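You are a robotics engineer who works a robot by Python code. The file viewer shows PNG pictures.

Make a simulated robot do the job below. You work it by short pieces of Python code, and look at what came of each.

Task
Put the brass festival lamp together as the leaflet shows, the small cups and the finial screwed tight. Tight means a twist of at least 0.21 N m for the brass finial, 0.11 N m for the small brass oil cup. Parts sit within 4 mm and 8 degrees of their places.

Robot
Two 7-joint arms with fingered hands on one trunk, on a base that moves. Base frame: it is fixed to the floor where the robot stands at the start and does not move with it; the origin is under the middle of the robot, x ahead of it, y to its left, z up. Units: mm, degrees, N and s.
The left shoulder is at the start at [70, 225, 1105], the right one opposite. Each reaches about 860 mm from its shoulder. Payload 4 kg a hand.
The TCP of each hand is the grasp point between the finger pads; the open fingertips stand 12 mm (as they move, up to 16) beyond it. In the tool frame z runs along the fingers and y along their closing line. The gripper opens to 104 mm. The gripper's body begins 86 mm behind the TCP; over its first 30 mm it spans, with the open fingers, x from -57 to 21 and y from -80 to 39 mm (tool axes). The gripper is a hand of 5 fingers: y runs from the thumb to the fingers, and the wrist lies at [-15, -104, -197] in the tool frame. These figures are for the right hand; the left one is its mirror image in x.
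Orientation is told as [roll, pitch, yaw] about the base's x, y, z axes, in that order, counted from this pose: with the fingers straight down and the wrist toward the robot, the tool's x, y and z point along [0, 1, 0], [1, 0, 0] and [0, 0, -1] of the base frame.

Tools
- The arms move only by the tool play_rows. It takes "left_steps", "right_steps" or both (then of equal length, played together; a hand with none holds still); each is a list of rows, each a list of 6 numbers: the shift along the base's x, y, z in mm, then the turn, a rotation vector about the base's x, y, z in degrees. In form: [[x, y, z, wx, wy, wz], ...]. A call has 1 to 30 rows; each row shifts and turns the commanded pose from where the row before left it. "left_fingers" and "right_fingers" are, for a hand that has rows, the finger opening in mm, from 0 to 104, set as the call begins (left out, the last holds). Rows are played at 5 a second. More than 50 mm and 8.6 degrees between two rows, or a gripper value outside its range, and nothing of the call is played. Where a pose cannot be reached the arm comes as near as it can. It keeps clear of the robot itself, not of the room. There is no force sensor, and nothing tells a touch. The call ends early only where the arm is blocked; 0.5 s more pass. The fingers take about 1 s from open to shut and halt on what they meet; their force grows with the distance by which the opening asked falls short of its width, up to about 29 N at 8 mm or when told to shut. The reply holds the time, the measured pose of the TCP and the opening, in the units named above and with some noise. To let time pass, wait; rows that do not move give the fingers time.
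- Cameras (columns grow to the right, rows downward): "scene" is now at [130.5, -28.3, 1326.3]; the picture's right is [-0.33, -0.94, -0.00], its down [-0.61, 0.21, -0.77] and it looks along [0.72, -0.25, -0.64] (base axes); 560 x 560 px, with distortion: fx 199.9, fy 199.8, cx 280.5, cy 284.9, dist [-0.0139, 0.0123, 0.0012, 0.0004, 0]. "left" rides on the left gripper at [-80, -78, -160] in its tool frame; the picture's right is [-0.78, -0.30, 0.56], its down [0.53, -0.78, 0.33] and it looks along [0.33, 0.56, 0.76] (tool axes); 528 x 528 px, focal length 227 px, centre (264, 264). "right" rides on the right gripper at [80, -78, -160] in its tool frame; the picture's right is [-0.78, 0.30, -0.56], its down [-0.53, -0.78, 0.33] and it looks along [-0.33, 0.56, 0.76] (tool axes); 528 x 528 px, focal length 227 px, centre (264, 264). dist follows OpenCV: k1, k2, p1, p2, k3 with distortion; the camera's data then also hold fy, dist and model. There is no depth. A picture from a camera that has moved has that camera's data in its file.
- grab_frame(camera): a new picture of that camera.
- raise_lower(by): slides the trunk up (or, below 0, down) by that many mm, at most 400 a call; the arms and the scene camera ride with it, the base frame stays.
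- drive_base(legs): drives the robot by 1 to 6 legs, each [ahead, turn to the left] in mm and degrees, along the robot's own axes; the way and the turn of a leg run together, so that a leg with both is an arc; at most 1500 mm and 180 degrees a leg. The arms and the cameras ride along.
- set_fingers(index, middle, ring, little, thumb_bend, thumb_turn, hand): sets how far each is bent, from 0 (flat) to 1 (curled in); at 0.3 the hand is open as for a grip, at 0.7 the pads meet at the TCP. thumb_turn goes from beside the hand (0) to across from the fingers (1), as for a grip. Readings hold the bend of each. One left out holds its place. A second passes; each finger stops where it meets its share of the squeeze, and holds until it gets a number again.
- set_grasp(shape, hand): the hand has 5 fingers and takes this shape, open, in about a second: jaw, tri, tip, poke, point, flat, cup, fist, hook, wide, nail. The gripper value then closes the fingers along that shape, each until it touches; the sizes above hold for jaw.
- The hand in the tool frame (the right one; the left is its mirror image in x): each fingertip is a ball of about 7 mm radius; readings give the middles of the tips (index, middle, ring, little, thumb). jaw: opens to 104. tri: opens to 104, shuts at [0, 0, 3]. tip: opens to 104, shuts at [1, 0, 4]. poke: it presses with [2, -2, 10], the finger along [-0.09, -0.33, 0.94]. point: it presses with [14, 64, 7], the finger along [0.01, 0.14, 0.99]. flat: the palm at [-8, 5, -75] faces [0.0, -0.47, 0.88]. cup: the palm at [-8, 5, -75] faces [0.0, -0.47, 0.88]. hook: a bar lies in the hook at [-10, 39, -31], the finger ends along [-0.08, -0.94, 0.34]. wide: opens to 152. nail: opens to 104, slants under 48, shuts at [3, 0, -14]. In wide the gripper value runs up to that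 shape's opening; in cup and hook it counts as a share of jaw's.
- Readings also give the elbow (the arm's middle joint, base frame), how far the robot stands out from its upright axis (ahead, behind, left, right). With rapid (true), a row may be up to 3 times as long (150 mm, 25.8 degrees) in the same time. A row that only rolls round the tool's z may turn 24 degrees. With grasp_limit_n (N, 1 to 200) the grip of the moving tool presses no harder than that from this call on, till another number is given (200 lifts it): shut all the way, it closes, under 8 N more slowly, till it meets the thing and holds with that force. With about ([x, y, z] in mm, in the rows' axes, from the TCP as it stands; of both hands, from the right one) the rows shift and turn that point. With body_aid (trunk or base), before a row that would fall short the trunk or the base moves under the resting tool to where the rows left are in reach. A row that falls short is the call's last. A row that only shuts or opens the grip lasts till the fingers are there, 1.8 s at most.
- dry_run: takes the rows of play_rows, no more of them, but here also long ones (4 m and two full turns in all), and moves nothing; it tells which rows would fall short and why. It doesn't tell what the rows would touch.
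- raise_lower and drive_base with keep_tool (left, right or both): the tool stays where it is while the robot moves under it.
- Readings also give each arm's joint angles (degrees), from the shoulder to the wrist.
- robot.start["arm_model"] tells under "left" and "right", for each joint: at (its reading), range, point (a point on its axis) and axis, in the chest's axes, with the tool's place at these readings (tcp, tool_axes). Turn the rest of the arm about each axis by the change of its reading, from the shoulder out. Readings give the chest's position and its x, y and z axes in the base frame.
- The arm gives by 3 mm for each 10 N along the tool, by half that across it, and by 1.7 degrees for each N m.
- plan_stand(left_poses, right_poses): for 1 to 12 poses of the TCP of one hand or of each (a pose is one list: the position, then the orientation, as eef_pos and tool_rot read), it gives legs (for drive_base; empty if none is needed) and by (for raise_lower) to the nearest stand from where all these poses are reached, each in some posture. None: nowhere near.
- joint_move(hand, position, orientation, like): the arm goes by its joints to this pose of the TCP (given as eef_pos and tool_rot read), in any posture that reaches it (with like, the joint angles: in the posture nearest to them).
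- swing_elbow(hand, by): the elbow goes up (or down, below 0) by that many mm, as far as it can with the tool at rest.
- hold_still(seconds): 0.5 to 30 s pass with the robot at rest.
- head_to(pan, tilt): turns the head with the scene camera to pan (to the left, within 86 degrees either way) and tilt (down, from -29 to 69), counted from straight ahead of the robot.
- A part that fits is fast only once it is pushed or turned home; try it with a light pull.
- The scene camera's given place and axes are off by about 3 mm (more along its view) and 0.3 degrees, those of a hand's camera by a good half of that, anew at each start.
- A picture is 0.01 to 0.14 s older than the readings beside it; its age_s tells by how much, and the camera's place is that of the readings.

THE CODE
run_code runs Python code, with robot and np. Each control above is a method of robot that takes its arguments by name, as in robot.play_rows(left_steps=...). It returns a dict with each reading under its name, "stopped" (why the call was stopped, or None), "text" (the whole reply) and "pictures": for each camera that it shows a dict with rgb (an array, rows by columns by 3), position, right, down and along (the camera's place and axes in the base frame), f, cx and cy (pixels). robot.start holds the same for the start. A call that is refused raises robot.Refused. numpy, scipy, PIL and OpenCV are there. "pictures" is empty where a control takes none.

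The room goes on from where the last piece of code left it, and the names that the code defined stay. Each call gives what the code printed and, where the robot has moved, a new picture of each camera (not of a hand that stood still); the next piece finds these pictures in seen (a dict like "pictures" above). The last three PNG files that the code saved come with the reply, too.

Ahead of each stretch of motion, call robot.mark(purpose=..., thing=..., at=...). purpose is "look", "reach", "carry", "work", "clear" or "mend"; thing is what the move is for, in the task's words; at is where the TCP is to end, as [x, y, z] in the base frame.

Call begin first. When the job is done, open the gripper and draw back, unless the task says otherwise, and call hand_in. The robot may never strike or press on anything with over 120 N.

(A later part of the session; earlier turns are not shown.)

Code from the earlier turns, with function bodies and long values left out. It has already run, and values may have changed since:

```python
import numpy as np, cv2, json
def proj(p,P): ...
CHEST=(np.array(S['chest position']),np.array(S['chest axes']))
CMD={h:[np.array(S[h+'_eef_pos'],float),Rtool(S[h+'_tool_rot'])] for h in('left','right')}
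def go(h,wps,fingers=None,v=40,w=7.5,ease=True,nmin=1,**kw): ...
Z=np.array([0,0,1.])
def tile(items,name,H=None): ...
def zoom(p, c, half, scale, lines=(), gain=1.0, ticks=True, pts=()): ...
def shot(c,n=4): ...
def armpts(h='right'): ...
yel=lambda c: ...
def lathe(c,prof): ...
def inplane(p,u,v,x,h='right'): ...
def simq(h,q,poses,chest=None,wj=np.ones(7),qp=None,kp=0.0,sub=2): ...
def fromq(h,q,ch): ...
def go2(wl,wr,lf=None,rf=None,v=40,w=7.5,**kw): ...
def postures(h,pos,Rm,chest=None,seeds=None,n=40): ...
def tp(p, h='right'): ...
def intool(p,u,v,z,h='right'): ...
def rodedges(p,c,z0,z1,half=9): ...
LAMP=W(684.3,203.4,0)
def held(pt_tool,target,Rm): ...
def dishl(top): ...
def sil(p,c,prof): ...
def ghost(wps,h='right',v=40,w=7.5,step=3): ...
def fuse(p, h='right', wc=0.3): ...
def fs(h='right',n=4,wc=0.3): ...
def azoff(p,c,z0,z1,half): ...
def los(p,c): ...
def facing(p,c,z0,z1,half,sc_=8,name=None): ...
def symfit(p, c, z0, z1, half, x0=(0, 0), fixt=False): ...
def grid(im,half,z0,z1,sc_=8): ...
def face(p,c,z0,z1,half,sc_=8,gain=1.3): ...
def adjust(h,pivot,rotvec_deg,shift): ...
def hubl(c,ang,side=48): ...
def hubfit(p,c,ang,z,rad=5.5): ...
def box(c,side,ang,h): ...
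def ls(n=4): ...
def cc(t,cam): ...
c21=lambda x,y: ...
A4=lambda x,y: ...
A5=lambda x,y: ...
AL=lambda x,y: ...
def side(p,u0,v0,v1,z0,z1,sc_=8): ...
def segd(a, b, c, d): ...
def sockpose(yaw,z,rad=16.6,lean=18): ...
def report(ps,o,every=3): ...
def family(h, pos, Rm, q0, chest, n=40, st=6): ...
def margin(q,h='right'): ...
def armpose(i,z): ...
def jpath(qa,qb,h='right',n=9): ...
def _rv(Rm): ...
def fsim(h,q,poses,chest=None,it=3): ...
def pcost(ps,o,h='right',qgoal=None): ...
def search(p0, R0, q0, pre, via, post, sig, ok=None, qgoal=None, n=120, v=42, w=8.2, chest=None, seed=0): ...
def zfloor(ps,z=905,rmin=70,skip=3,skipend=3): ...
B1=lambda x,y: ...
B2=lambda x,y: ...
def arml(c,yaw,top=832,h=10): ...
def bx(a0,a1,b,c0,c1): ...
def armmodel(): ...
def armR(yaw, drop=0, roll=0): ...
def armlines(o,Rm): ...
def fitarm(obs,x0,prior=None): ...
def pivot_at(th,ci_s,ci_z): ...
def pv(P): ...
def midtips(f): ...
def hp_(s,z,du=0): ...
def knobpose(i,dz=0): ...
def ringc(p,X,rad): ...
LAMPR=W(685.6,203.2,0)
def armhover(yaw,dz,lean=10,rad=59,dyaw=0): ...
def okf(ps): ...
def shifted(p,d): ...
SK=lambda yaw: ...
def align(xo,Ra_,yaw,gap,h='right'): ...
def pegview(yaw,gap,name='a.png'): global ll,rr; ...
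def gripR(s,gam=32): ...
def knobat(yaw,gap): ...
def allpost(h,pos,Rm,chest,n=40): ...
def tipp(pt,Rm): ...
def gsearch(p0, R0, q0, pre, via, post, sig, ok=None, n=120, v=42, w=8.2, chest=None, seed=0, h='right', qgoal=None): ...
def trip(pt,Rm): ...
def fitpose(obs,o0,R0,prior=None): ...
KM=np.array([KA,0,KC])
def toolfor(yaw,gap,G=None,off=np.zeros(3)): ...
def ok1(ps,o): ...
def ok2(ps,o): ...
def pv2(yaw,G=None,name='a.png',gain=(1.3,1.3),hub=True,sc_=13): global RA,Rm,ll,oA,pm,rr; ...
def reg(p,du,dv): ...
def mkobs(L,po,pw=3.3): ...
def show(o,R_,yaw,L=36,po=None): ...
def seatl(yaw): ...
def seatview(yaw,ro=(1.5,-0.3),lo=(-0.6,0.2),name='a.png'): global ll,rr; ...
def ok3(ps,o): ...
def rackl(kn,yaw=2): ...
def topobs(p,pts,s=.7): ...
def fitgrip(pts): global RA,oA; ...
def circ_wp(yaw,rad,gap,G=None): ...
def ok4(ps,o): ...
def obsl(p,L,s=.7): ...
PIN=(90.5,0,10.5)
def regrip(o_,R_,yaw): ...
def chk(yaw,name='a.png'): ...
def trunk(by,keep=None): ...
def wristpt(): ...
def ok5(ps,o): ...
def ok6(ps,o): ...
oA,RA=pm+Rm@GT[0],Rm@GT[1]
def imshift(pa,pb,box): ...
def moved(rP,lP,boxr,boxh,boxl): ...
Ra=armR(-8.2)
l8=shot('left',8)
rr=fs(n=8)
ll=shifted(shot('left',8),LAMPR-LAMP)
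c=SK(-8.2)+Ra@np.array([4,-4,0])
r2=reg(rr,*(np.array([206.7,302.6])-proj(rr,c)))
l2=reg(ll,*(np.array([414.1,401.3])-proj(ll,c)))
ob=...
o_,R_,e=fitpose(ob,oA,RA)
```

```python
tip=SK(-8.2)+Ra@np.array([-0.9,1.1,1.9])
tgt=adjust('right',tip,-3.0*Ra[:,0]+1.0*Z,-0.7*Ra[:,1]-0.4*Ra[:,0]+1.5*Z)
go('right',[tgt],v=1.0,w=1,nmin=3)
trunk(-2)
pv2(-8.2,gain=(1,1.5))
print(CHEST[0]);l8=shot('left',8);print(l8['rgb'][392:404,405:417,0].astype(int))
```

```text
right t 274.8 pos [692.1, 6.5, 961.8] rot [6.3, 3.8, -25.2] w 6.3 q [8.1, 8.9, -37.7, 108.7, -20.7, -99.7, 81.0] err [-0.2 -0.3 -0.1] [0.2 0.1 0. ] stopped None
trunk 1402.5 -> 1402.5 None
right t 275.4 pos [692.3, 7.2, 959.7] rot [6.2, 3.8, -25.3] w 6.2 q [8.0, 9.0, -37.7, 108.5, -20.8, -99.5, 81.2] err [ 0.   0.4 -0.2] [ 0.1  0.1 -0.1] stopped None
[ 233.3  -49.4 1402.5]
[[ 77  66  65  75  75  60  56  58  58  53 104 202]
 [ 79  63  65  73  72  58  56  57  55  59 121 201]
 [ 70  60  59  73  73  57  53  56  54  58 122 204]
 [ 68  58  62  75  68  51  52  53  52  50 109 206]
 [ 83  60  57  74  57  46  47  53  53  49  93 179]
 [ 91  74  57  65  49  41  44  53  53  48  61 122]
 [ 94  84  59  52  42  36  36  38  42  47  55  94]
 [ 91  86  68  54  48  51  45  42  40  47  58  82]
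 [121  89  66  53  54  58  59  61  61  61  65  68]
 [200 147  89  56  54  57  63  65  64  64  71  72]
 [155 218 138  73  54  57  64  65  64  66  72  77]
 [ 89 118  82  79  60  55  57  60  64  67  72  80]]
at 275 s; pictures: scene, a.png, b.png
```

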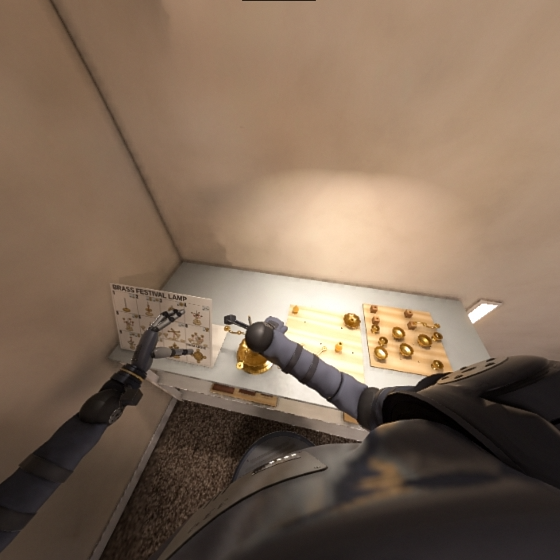

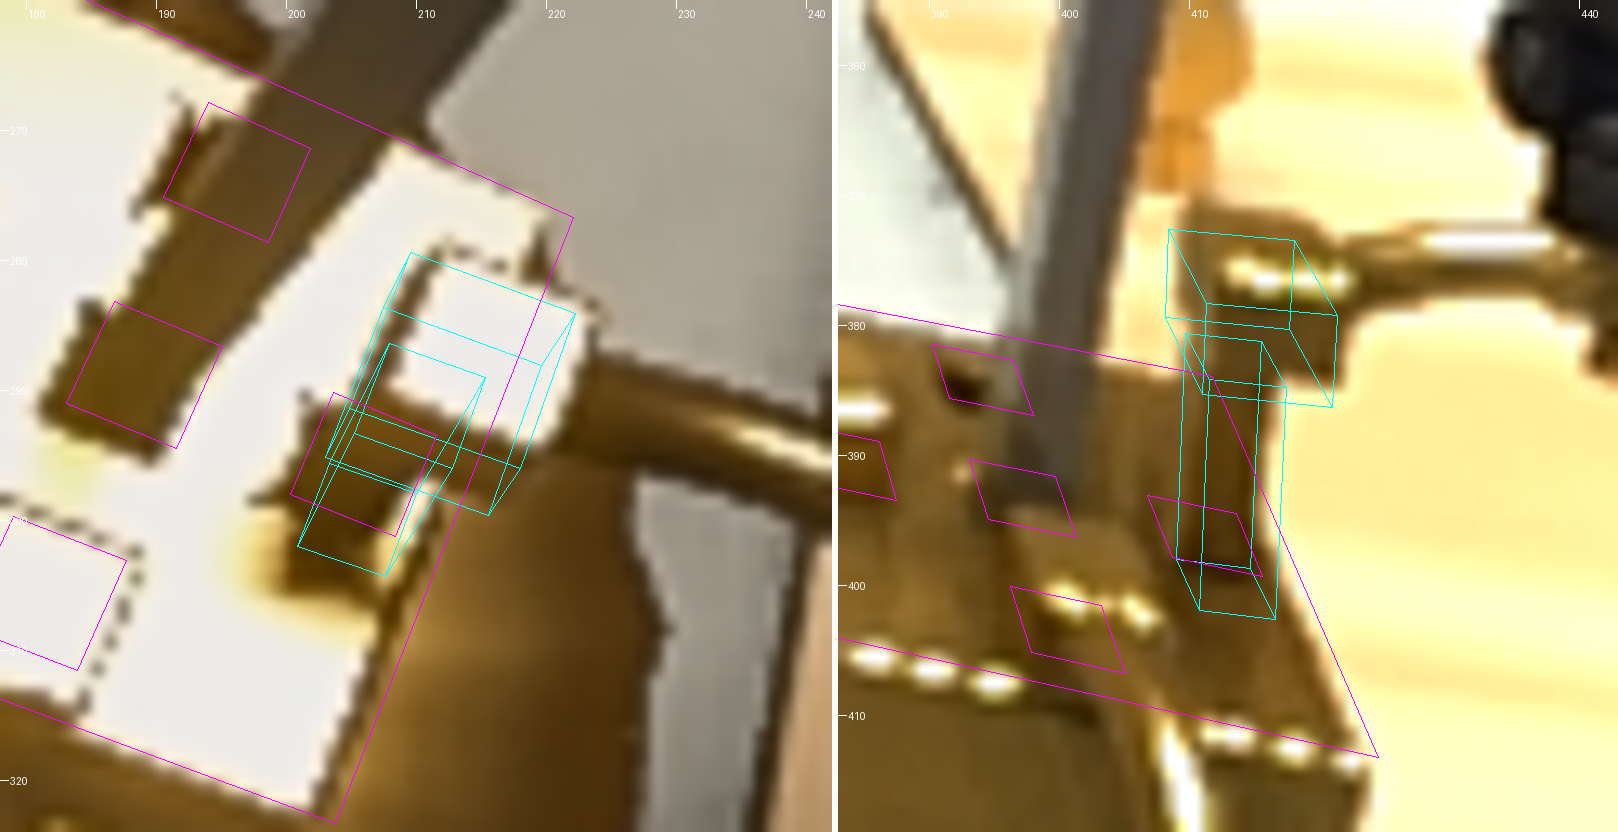

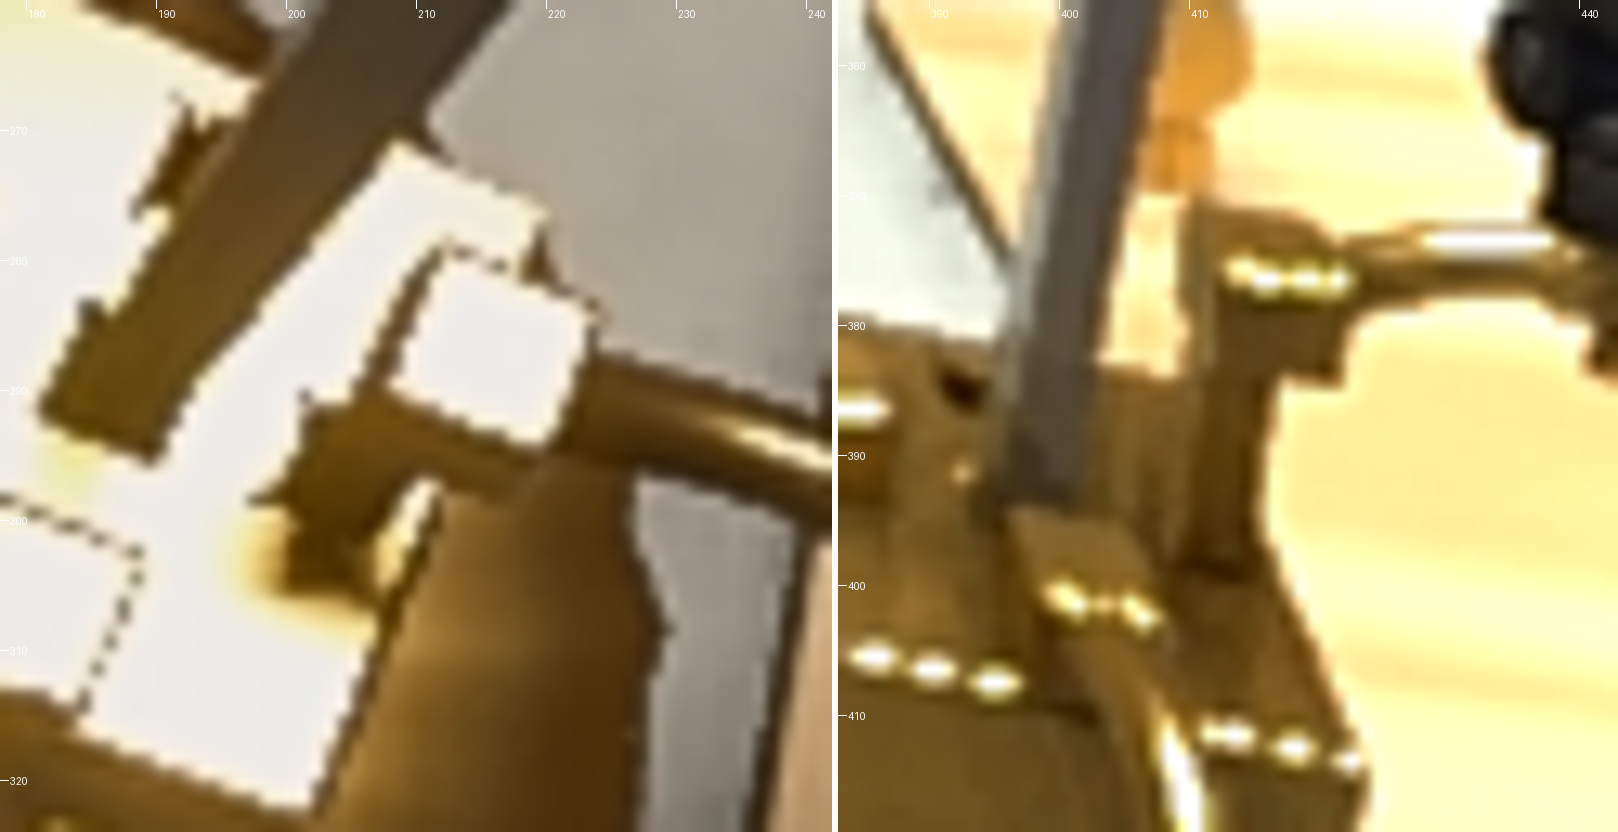

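```python
rP,lP=rr,ll
tgt=adjust('right',tip,np.zeros(3),-2.0*Z)
go('right',[tgt],v=0.8,w=1,nmin=3)
pv2(-8.2,gain=(1,1.5))
print(CHEST[0]);l8=shot('left',8);print(l8['rgb'][392:404,405:417,0].astype(int))
```

```text
right t 276.1 pos [692.3, 7.0, 958.6] rot [6.2, 3.8, -25.2] w 6.2 q [8.0, 8.9, -37.7, 108.1, -20.8, -99.1, 81.3] err [0.  0.2 0.7] [0.1 0.1 0. ] stopped None
[ 233.2  -49.4 1402.5]
[[ 74  69  67  68  64  60  60  60  56  84 164 196]
 [ 72  66  65  66  62  59  59  58  55  92 181 197]
 [ 65  62  64  69  58  56  57  56  53  84 170 196]
 [ 64  56  64  71  54  48  52  52  50  72 152 201]
 [ 76  58  60  71  51  46  48  53  51  54 115 202]
 [ 84  68  52  64  44  43  46  53  53  51  84 163]
 [ 91  74  52  54  39  34  37  44  47  48  61 120]
 [ 93  85  59  49  42  38  39  38  41  44  56  95]
 [ 90  83  64  46  50  55  56  59  54  55  62  68]
 [ 99 123  88  56  54  58  62  64  62  64  70  69]
 [134 209 124  63  58  60  64  65  65  66  70  73]
 [ 85 109  66  60  57  58  63  66  66  69  74  78]]
at 276 s; pictures: scene, a.png, b.png
```

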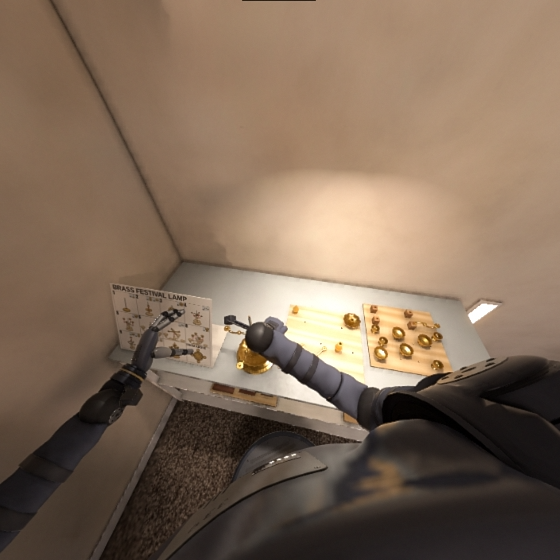

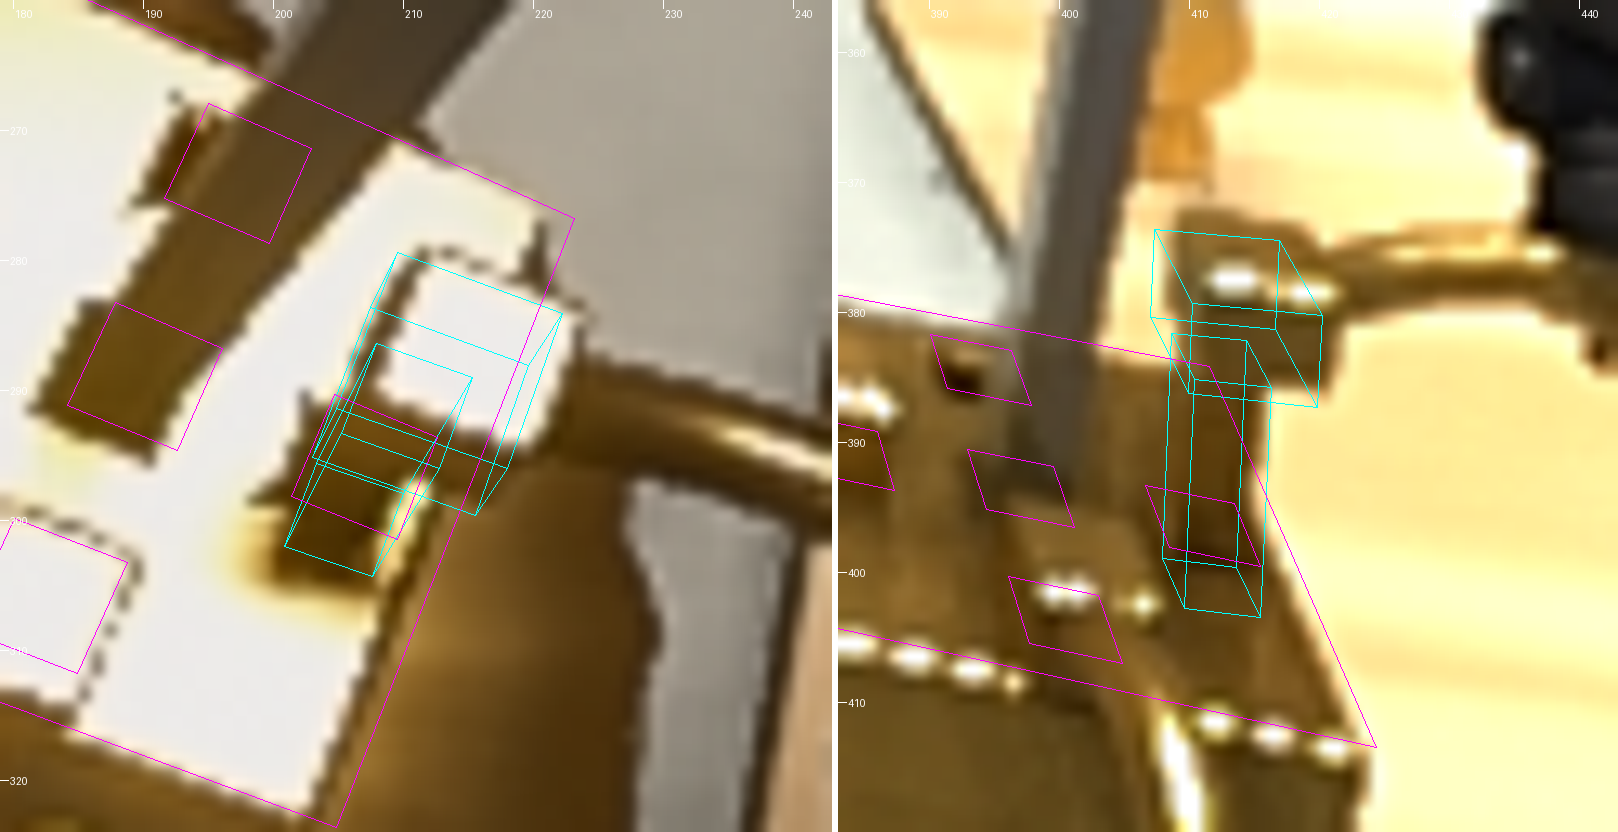

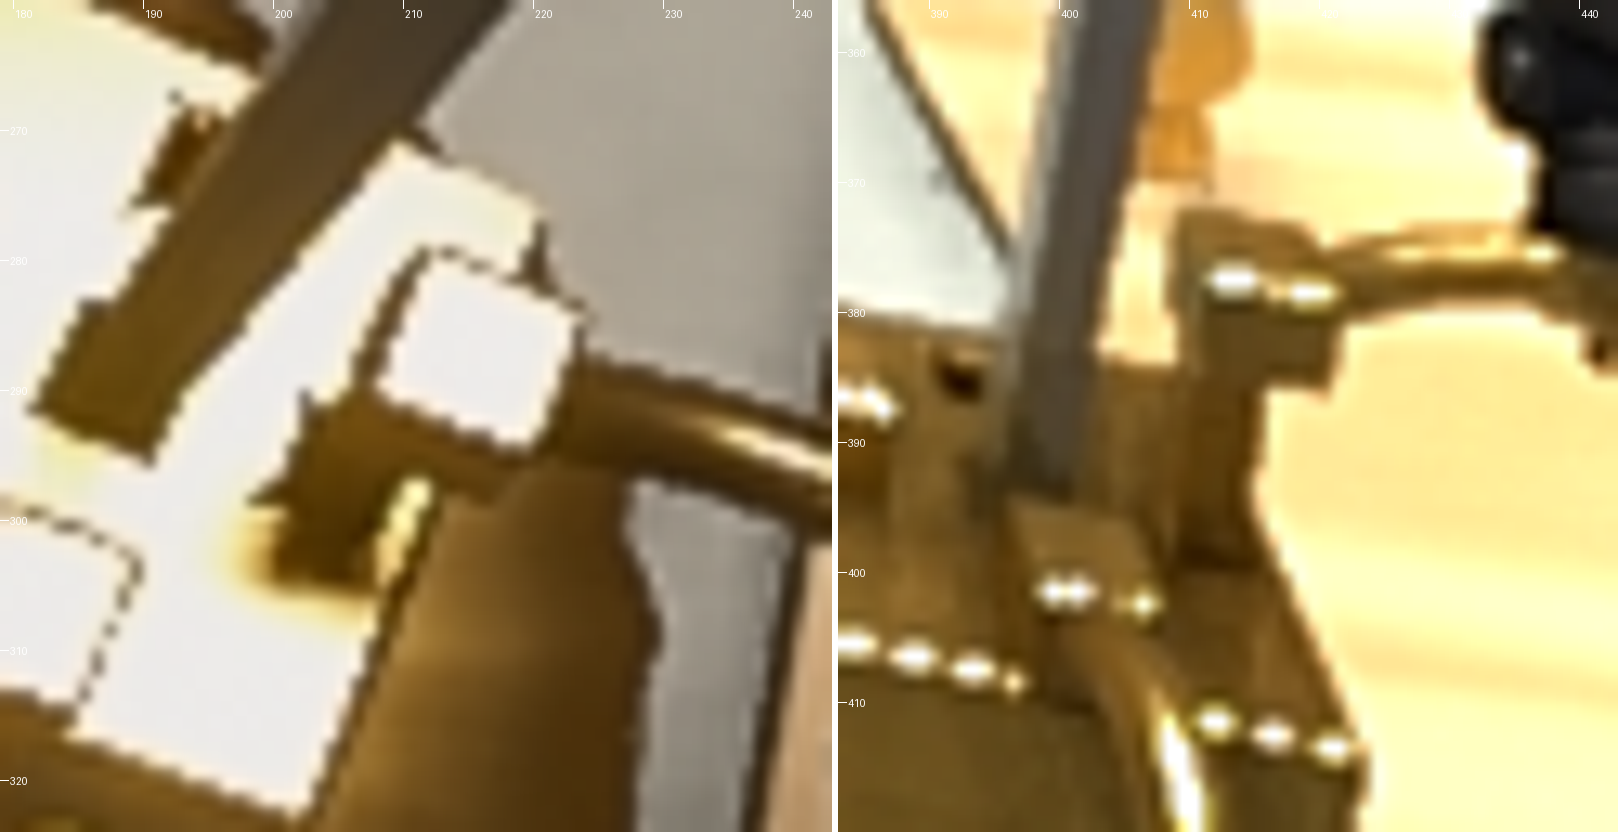

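```python
tgt=adjust('right',SK(-8.2),1.0*Ra[:,1],-4.5*Z+0.3*Ra[:,0])
go('right',[tgt],v=1.2,w=1,nmin=4)
pv2(-8.2,gain=(1,1.5))
```

```text
right t 277.6 pos [691.9, 4.9, 952.2] rot [6.9, 3.5, -25.3] w 6.2 q [7.0, 9.4, -37.8, 107.9, -21.2, -97.4, 82.2] err [-0.1 -1.  -0.5] [-0.3 -0.1 -0.1] stopped None
at 278 s; pictures: scene, right, a.png, b.png
```

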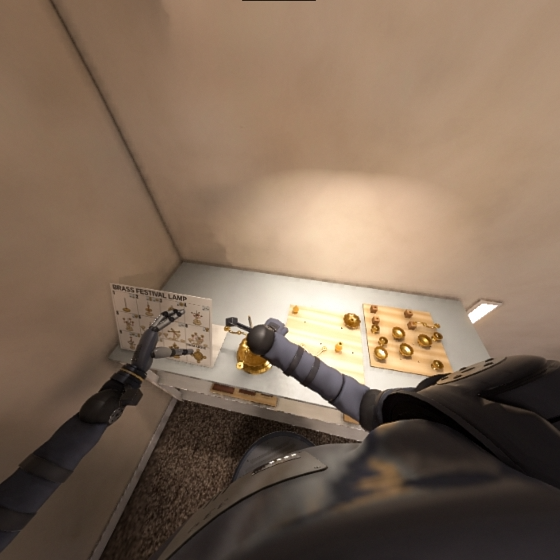

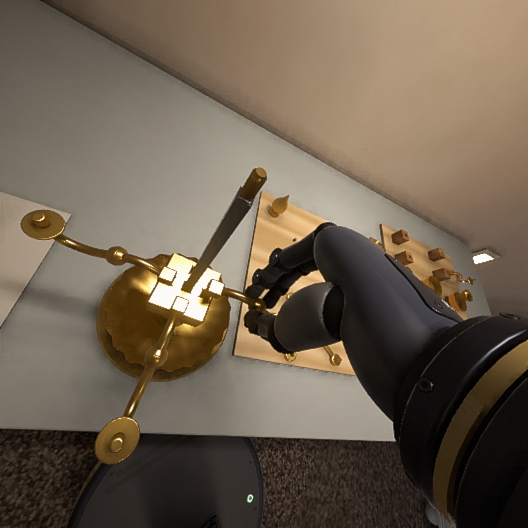

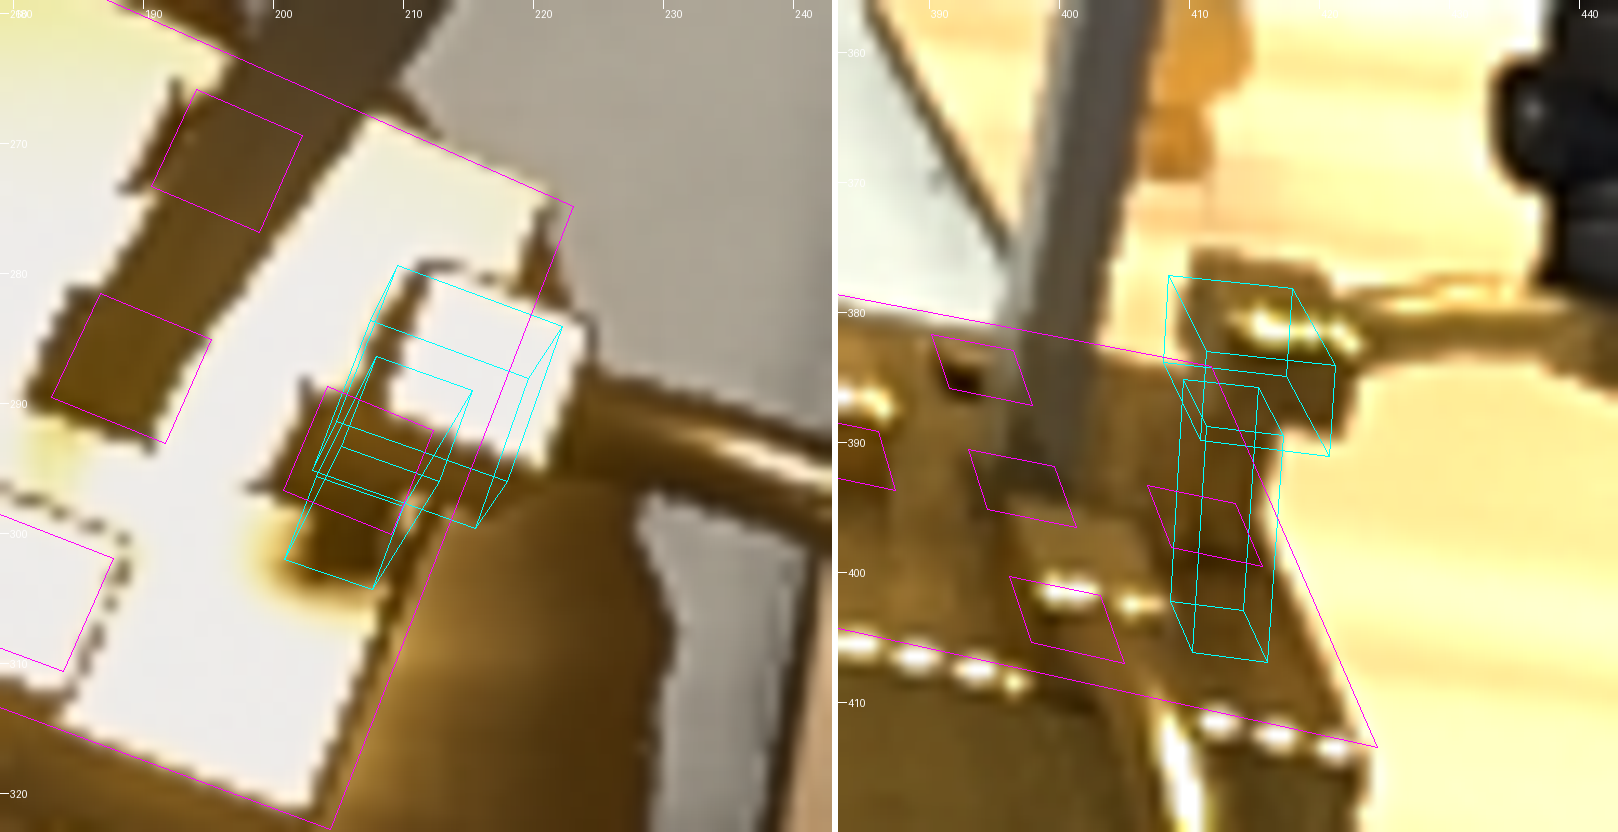

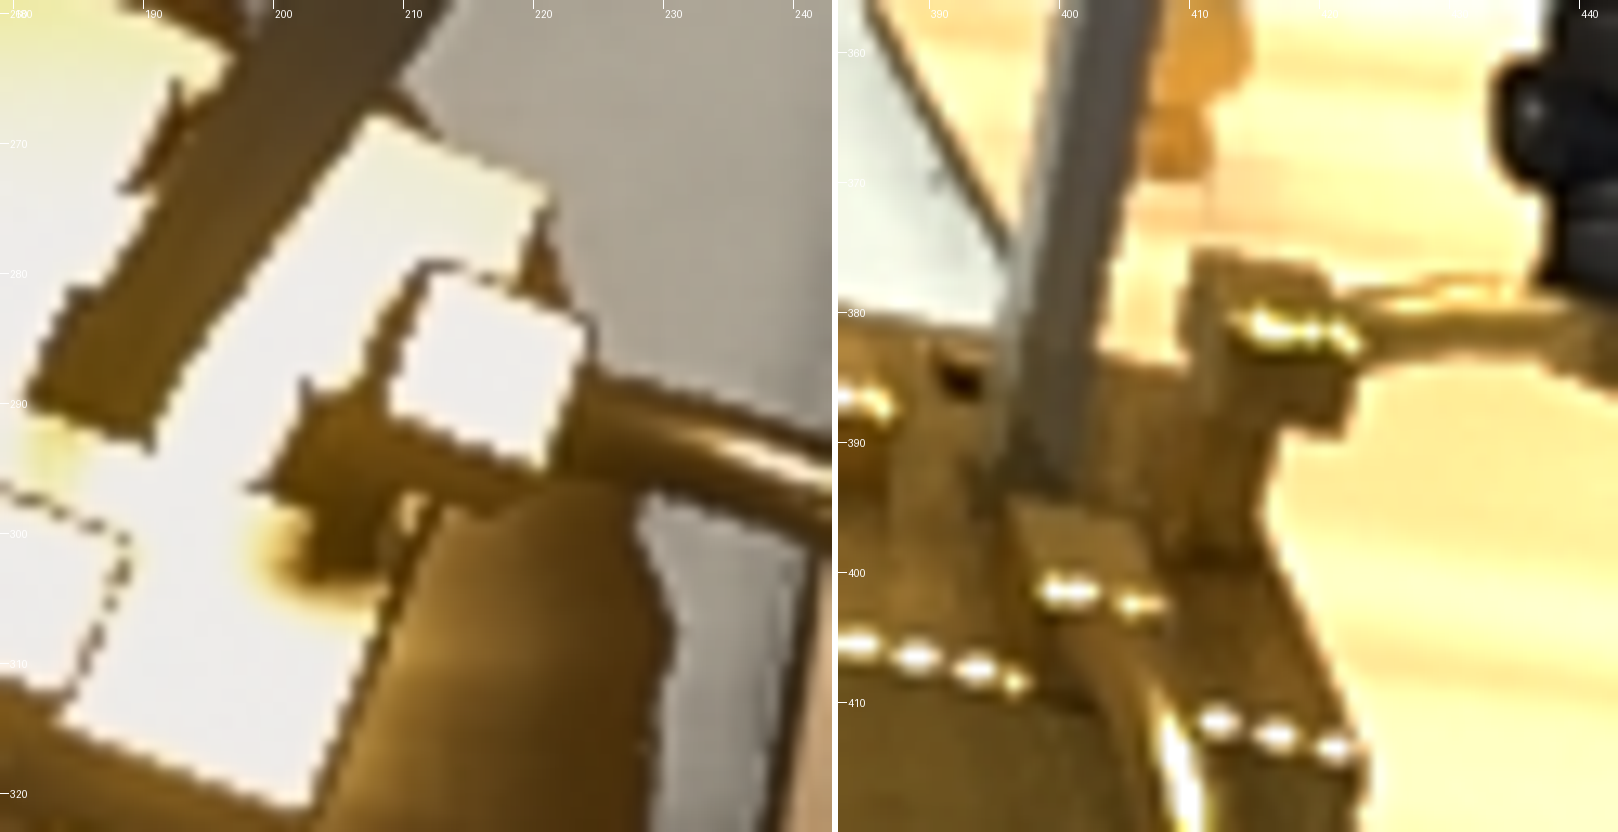

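```python
tgt=adjust('right',SK(-8.2),np.zeros(3),-9*Z-0.3*Ra[:,0])
go('right',[tgt],v=1.8,w=1,nmin=4)
pv2(-8.2,gain=(1,1.5))
```

```text
right t 279.4 pos [690.6, 4.4, 943.8] rot [7.0, 3.5, -25.3] w 6.2 q [6.5, 9.5, -37.8, 106.8, -21.4, -95.9, 82.8] err [-1.5 -1.8  0.1] [-0.3 -0.1 -0.1] stopped None
at 279 s; pictures: scene, right, a.png, b.png
```

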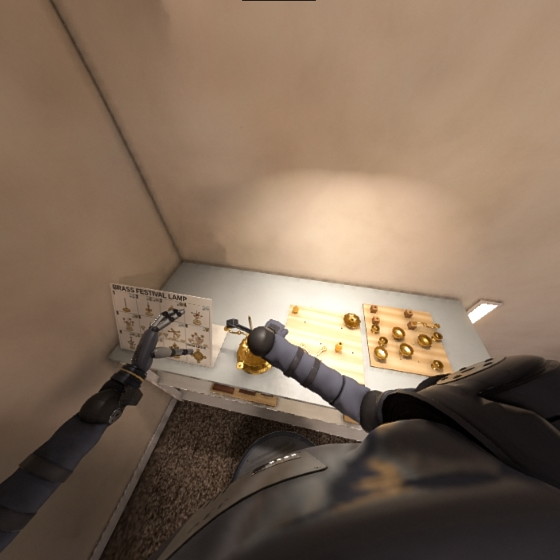

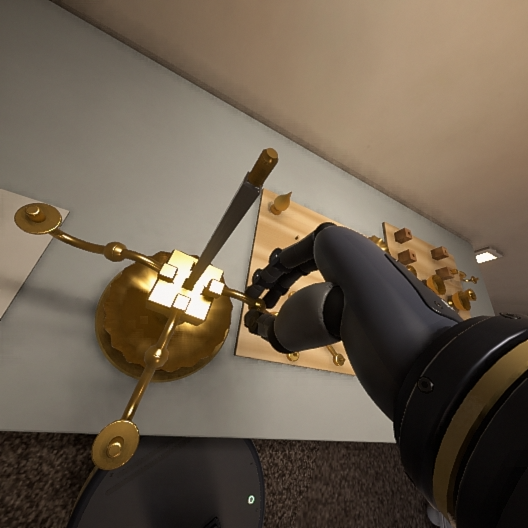

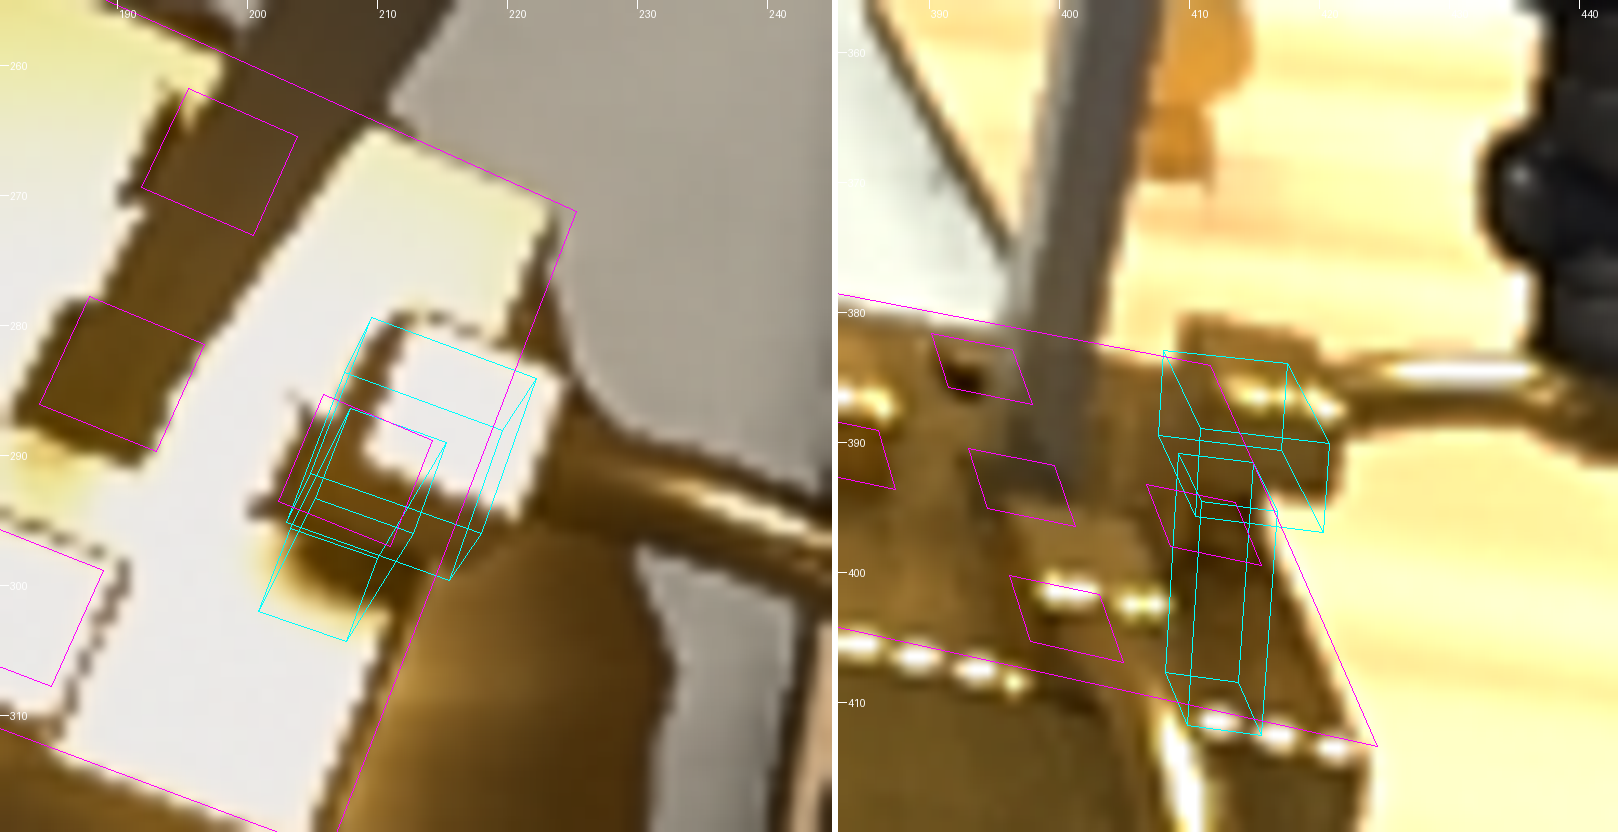

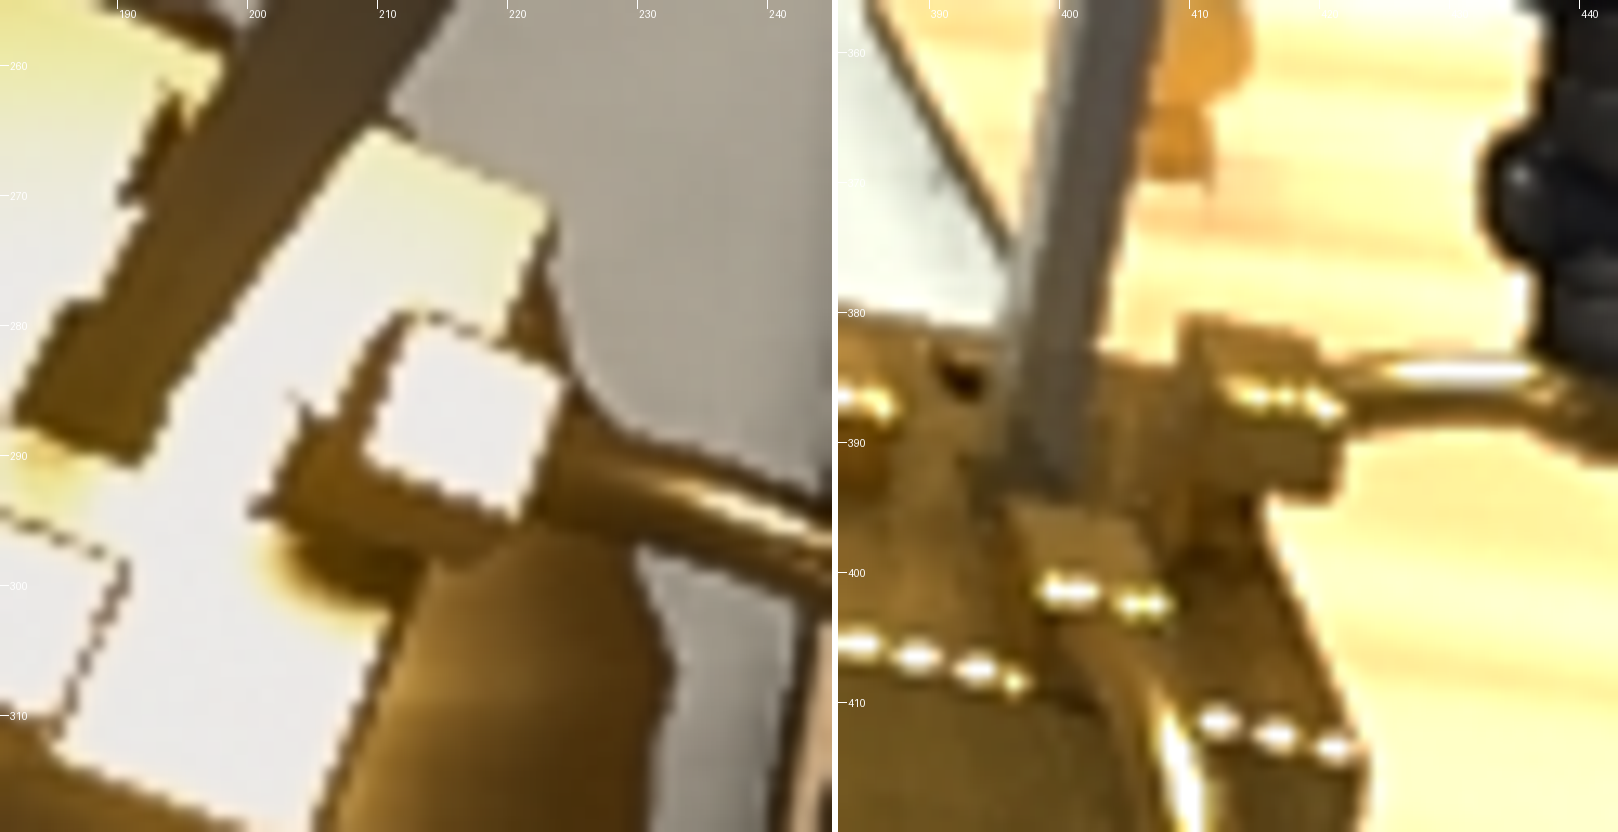

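```python
tgt=adjust('right',SK(-8.2),np.zeros(3),-10.5*Z)
go('right',[tgt],v=1.8,w=1,nmin=4)
pv2(-8.2,gain=(1,1.5))
seatview(-8.2,(-1.5,0.5),(-0.5,1))
```

```text
right t 281.0 pos [689.8, 4.3, 937.8] rot [7.2, 3.3, -25.3] w 6.5 q [6.2, 9.4, -37.8, 105.8, -21.7, -94.7, 83.3] err [-2.3 -1.9  4.6] [-0.2 -0.4 -0.1] stopped None
at 281 s; pictures: scene, right, b.png, a.png
```

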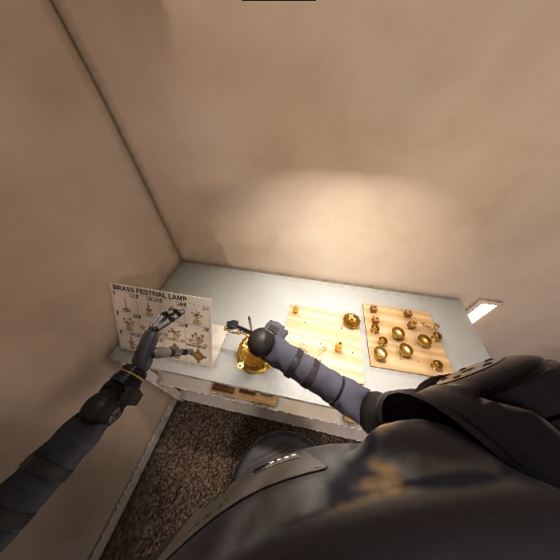

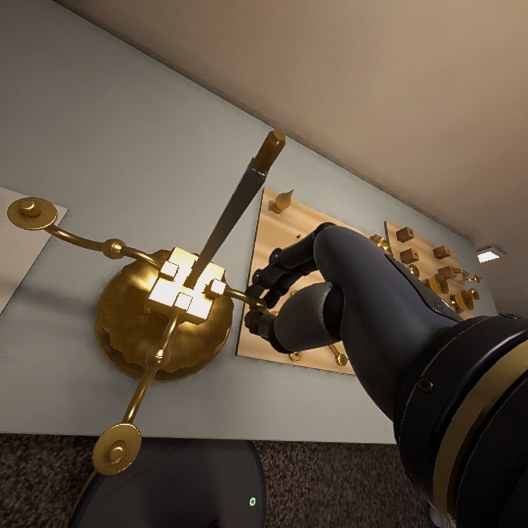

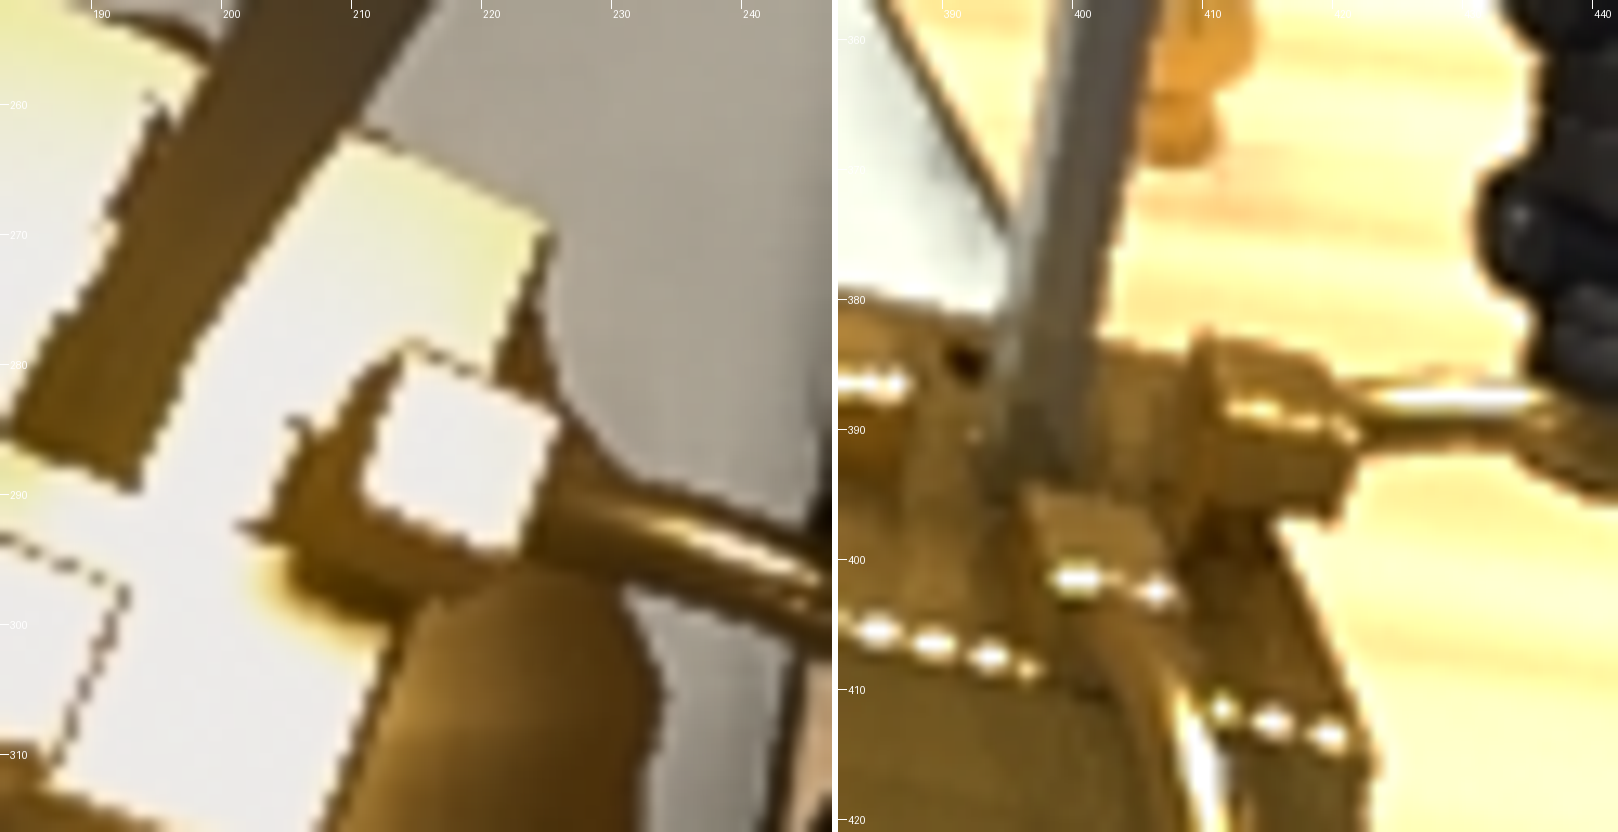

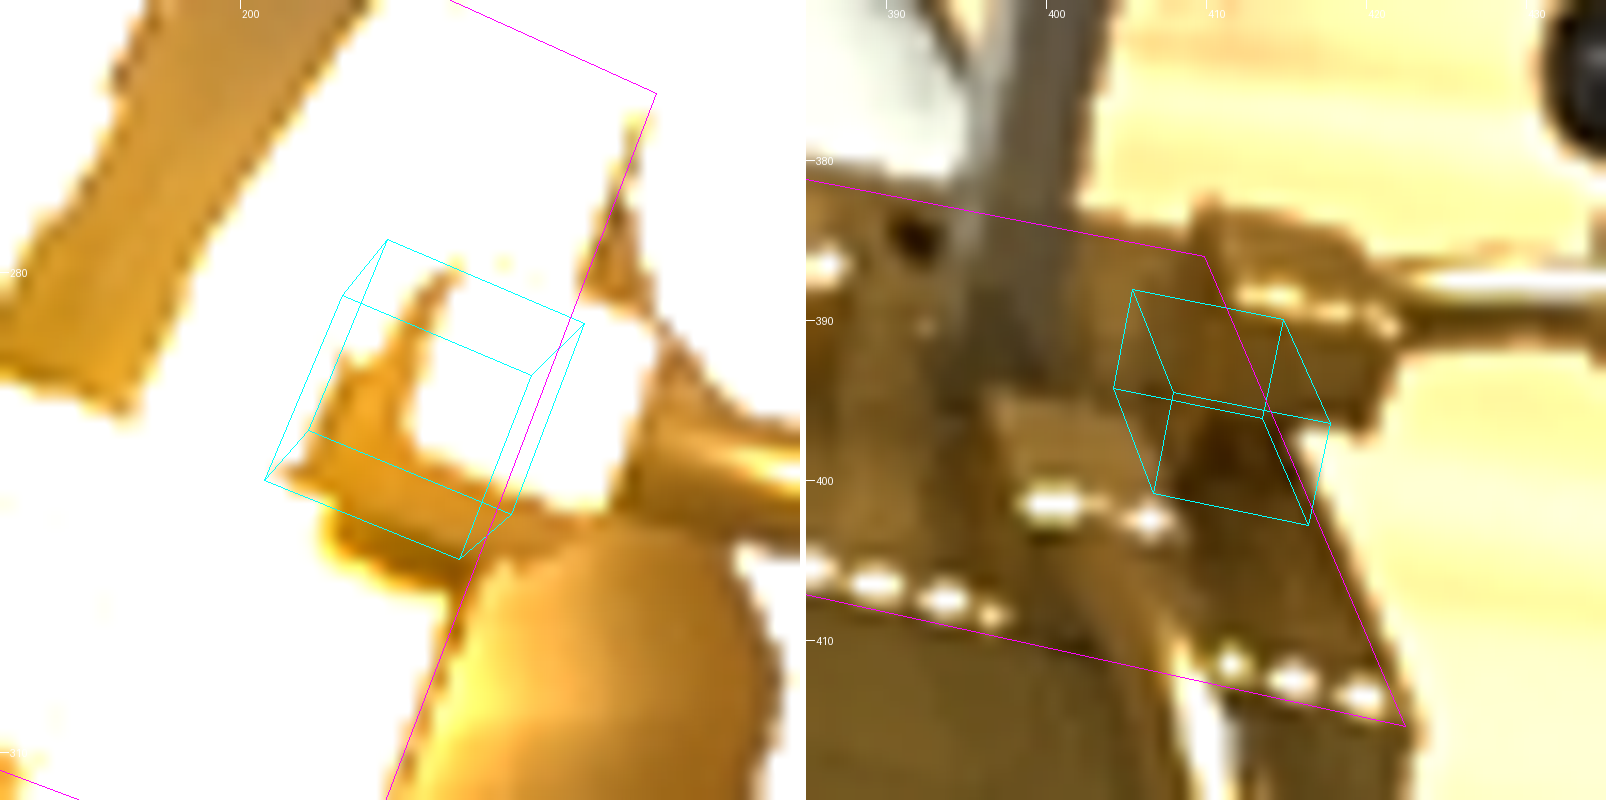

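```python
kn=CMD['right'][0]+CMD['right'][1]@np.array([0,0,3.])
t1=adjust('right',kn,-2.5*Ra[:,1],5.0*Z-0.5*Ra[:,0]+0.8*Ra[:,1])
t2=(t1[0]-3*Z,t1[1])
go('right',[(t1[0],t1[1],1.8),(t2[0],t2[1],0.8)],w=1,ease=False)
pv2(-8.2,gain=(1,1.5))
```

```text
right t 282.7 pos [691.9, 5.3, 935.0] rot [4.8, 3.4, -25.6] w 6.1 q [7.4, 8.5, -38.0, 104.2, -21.9, -96.4, 82.2] err [-1.1 -1.2 -0.2] [ 0.1 -0.2 -0.3] stopped None
at 283 s; pictures: scene, a.png, b.png
```

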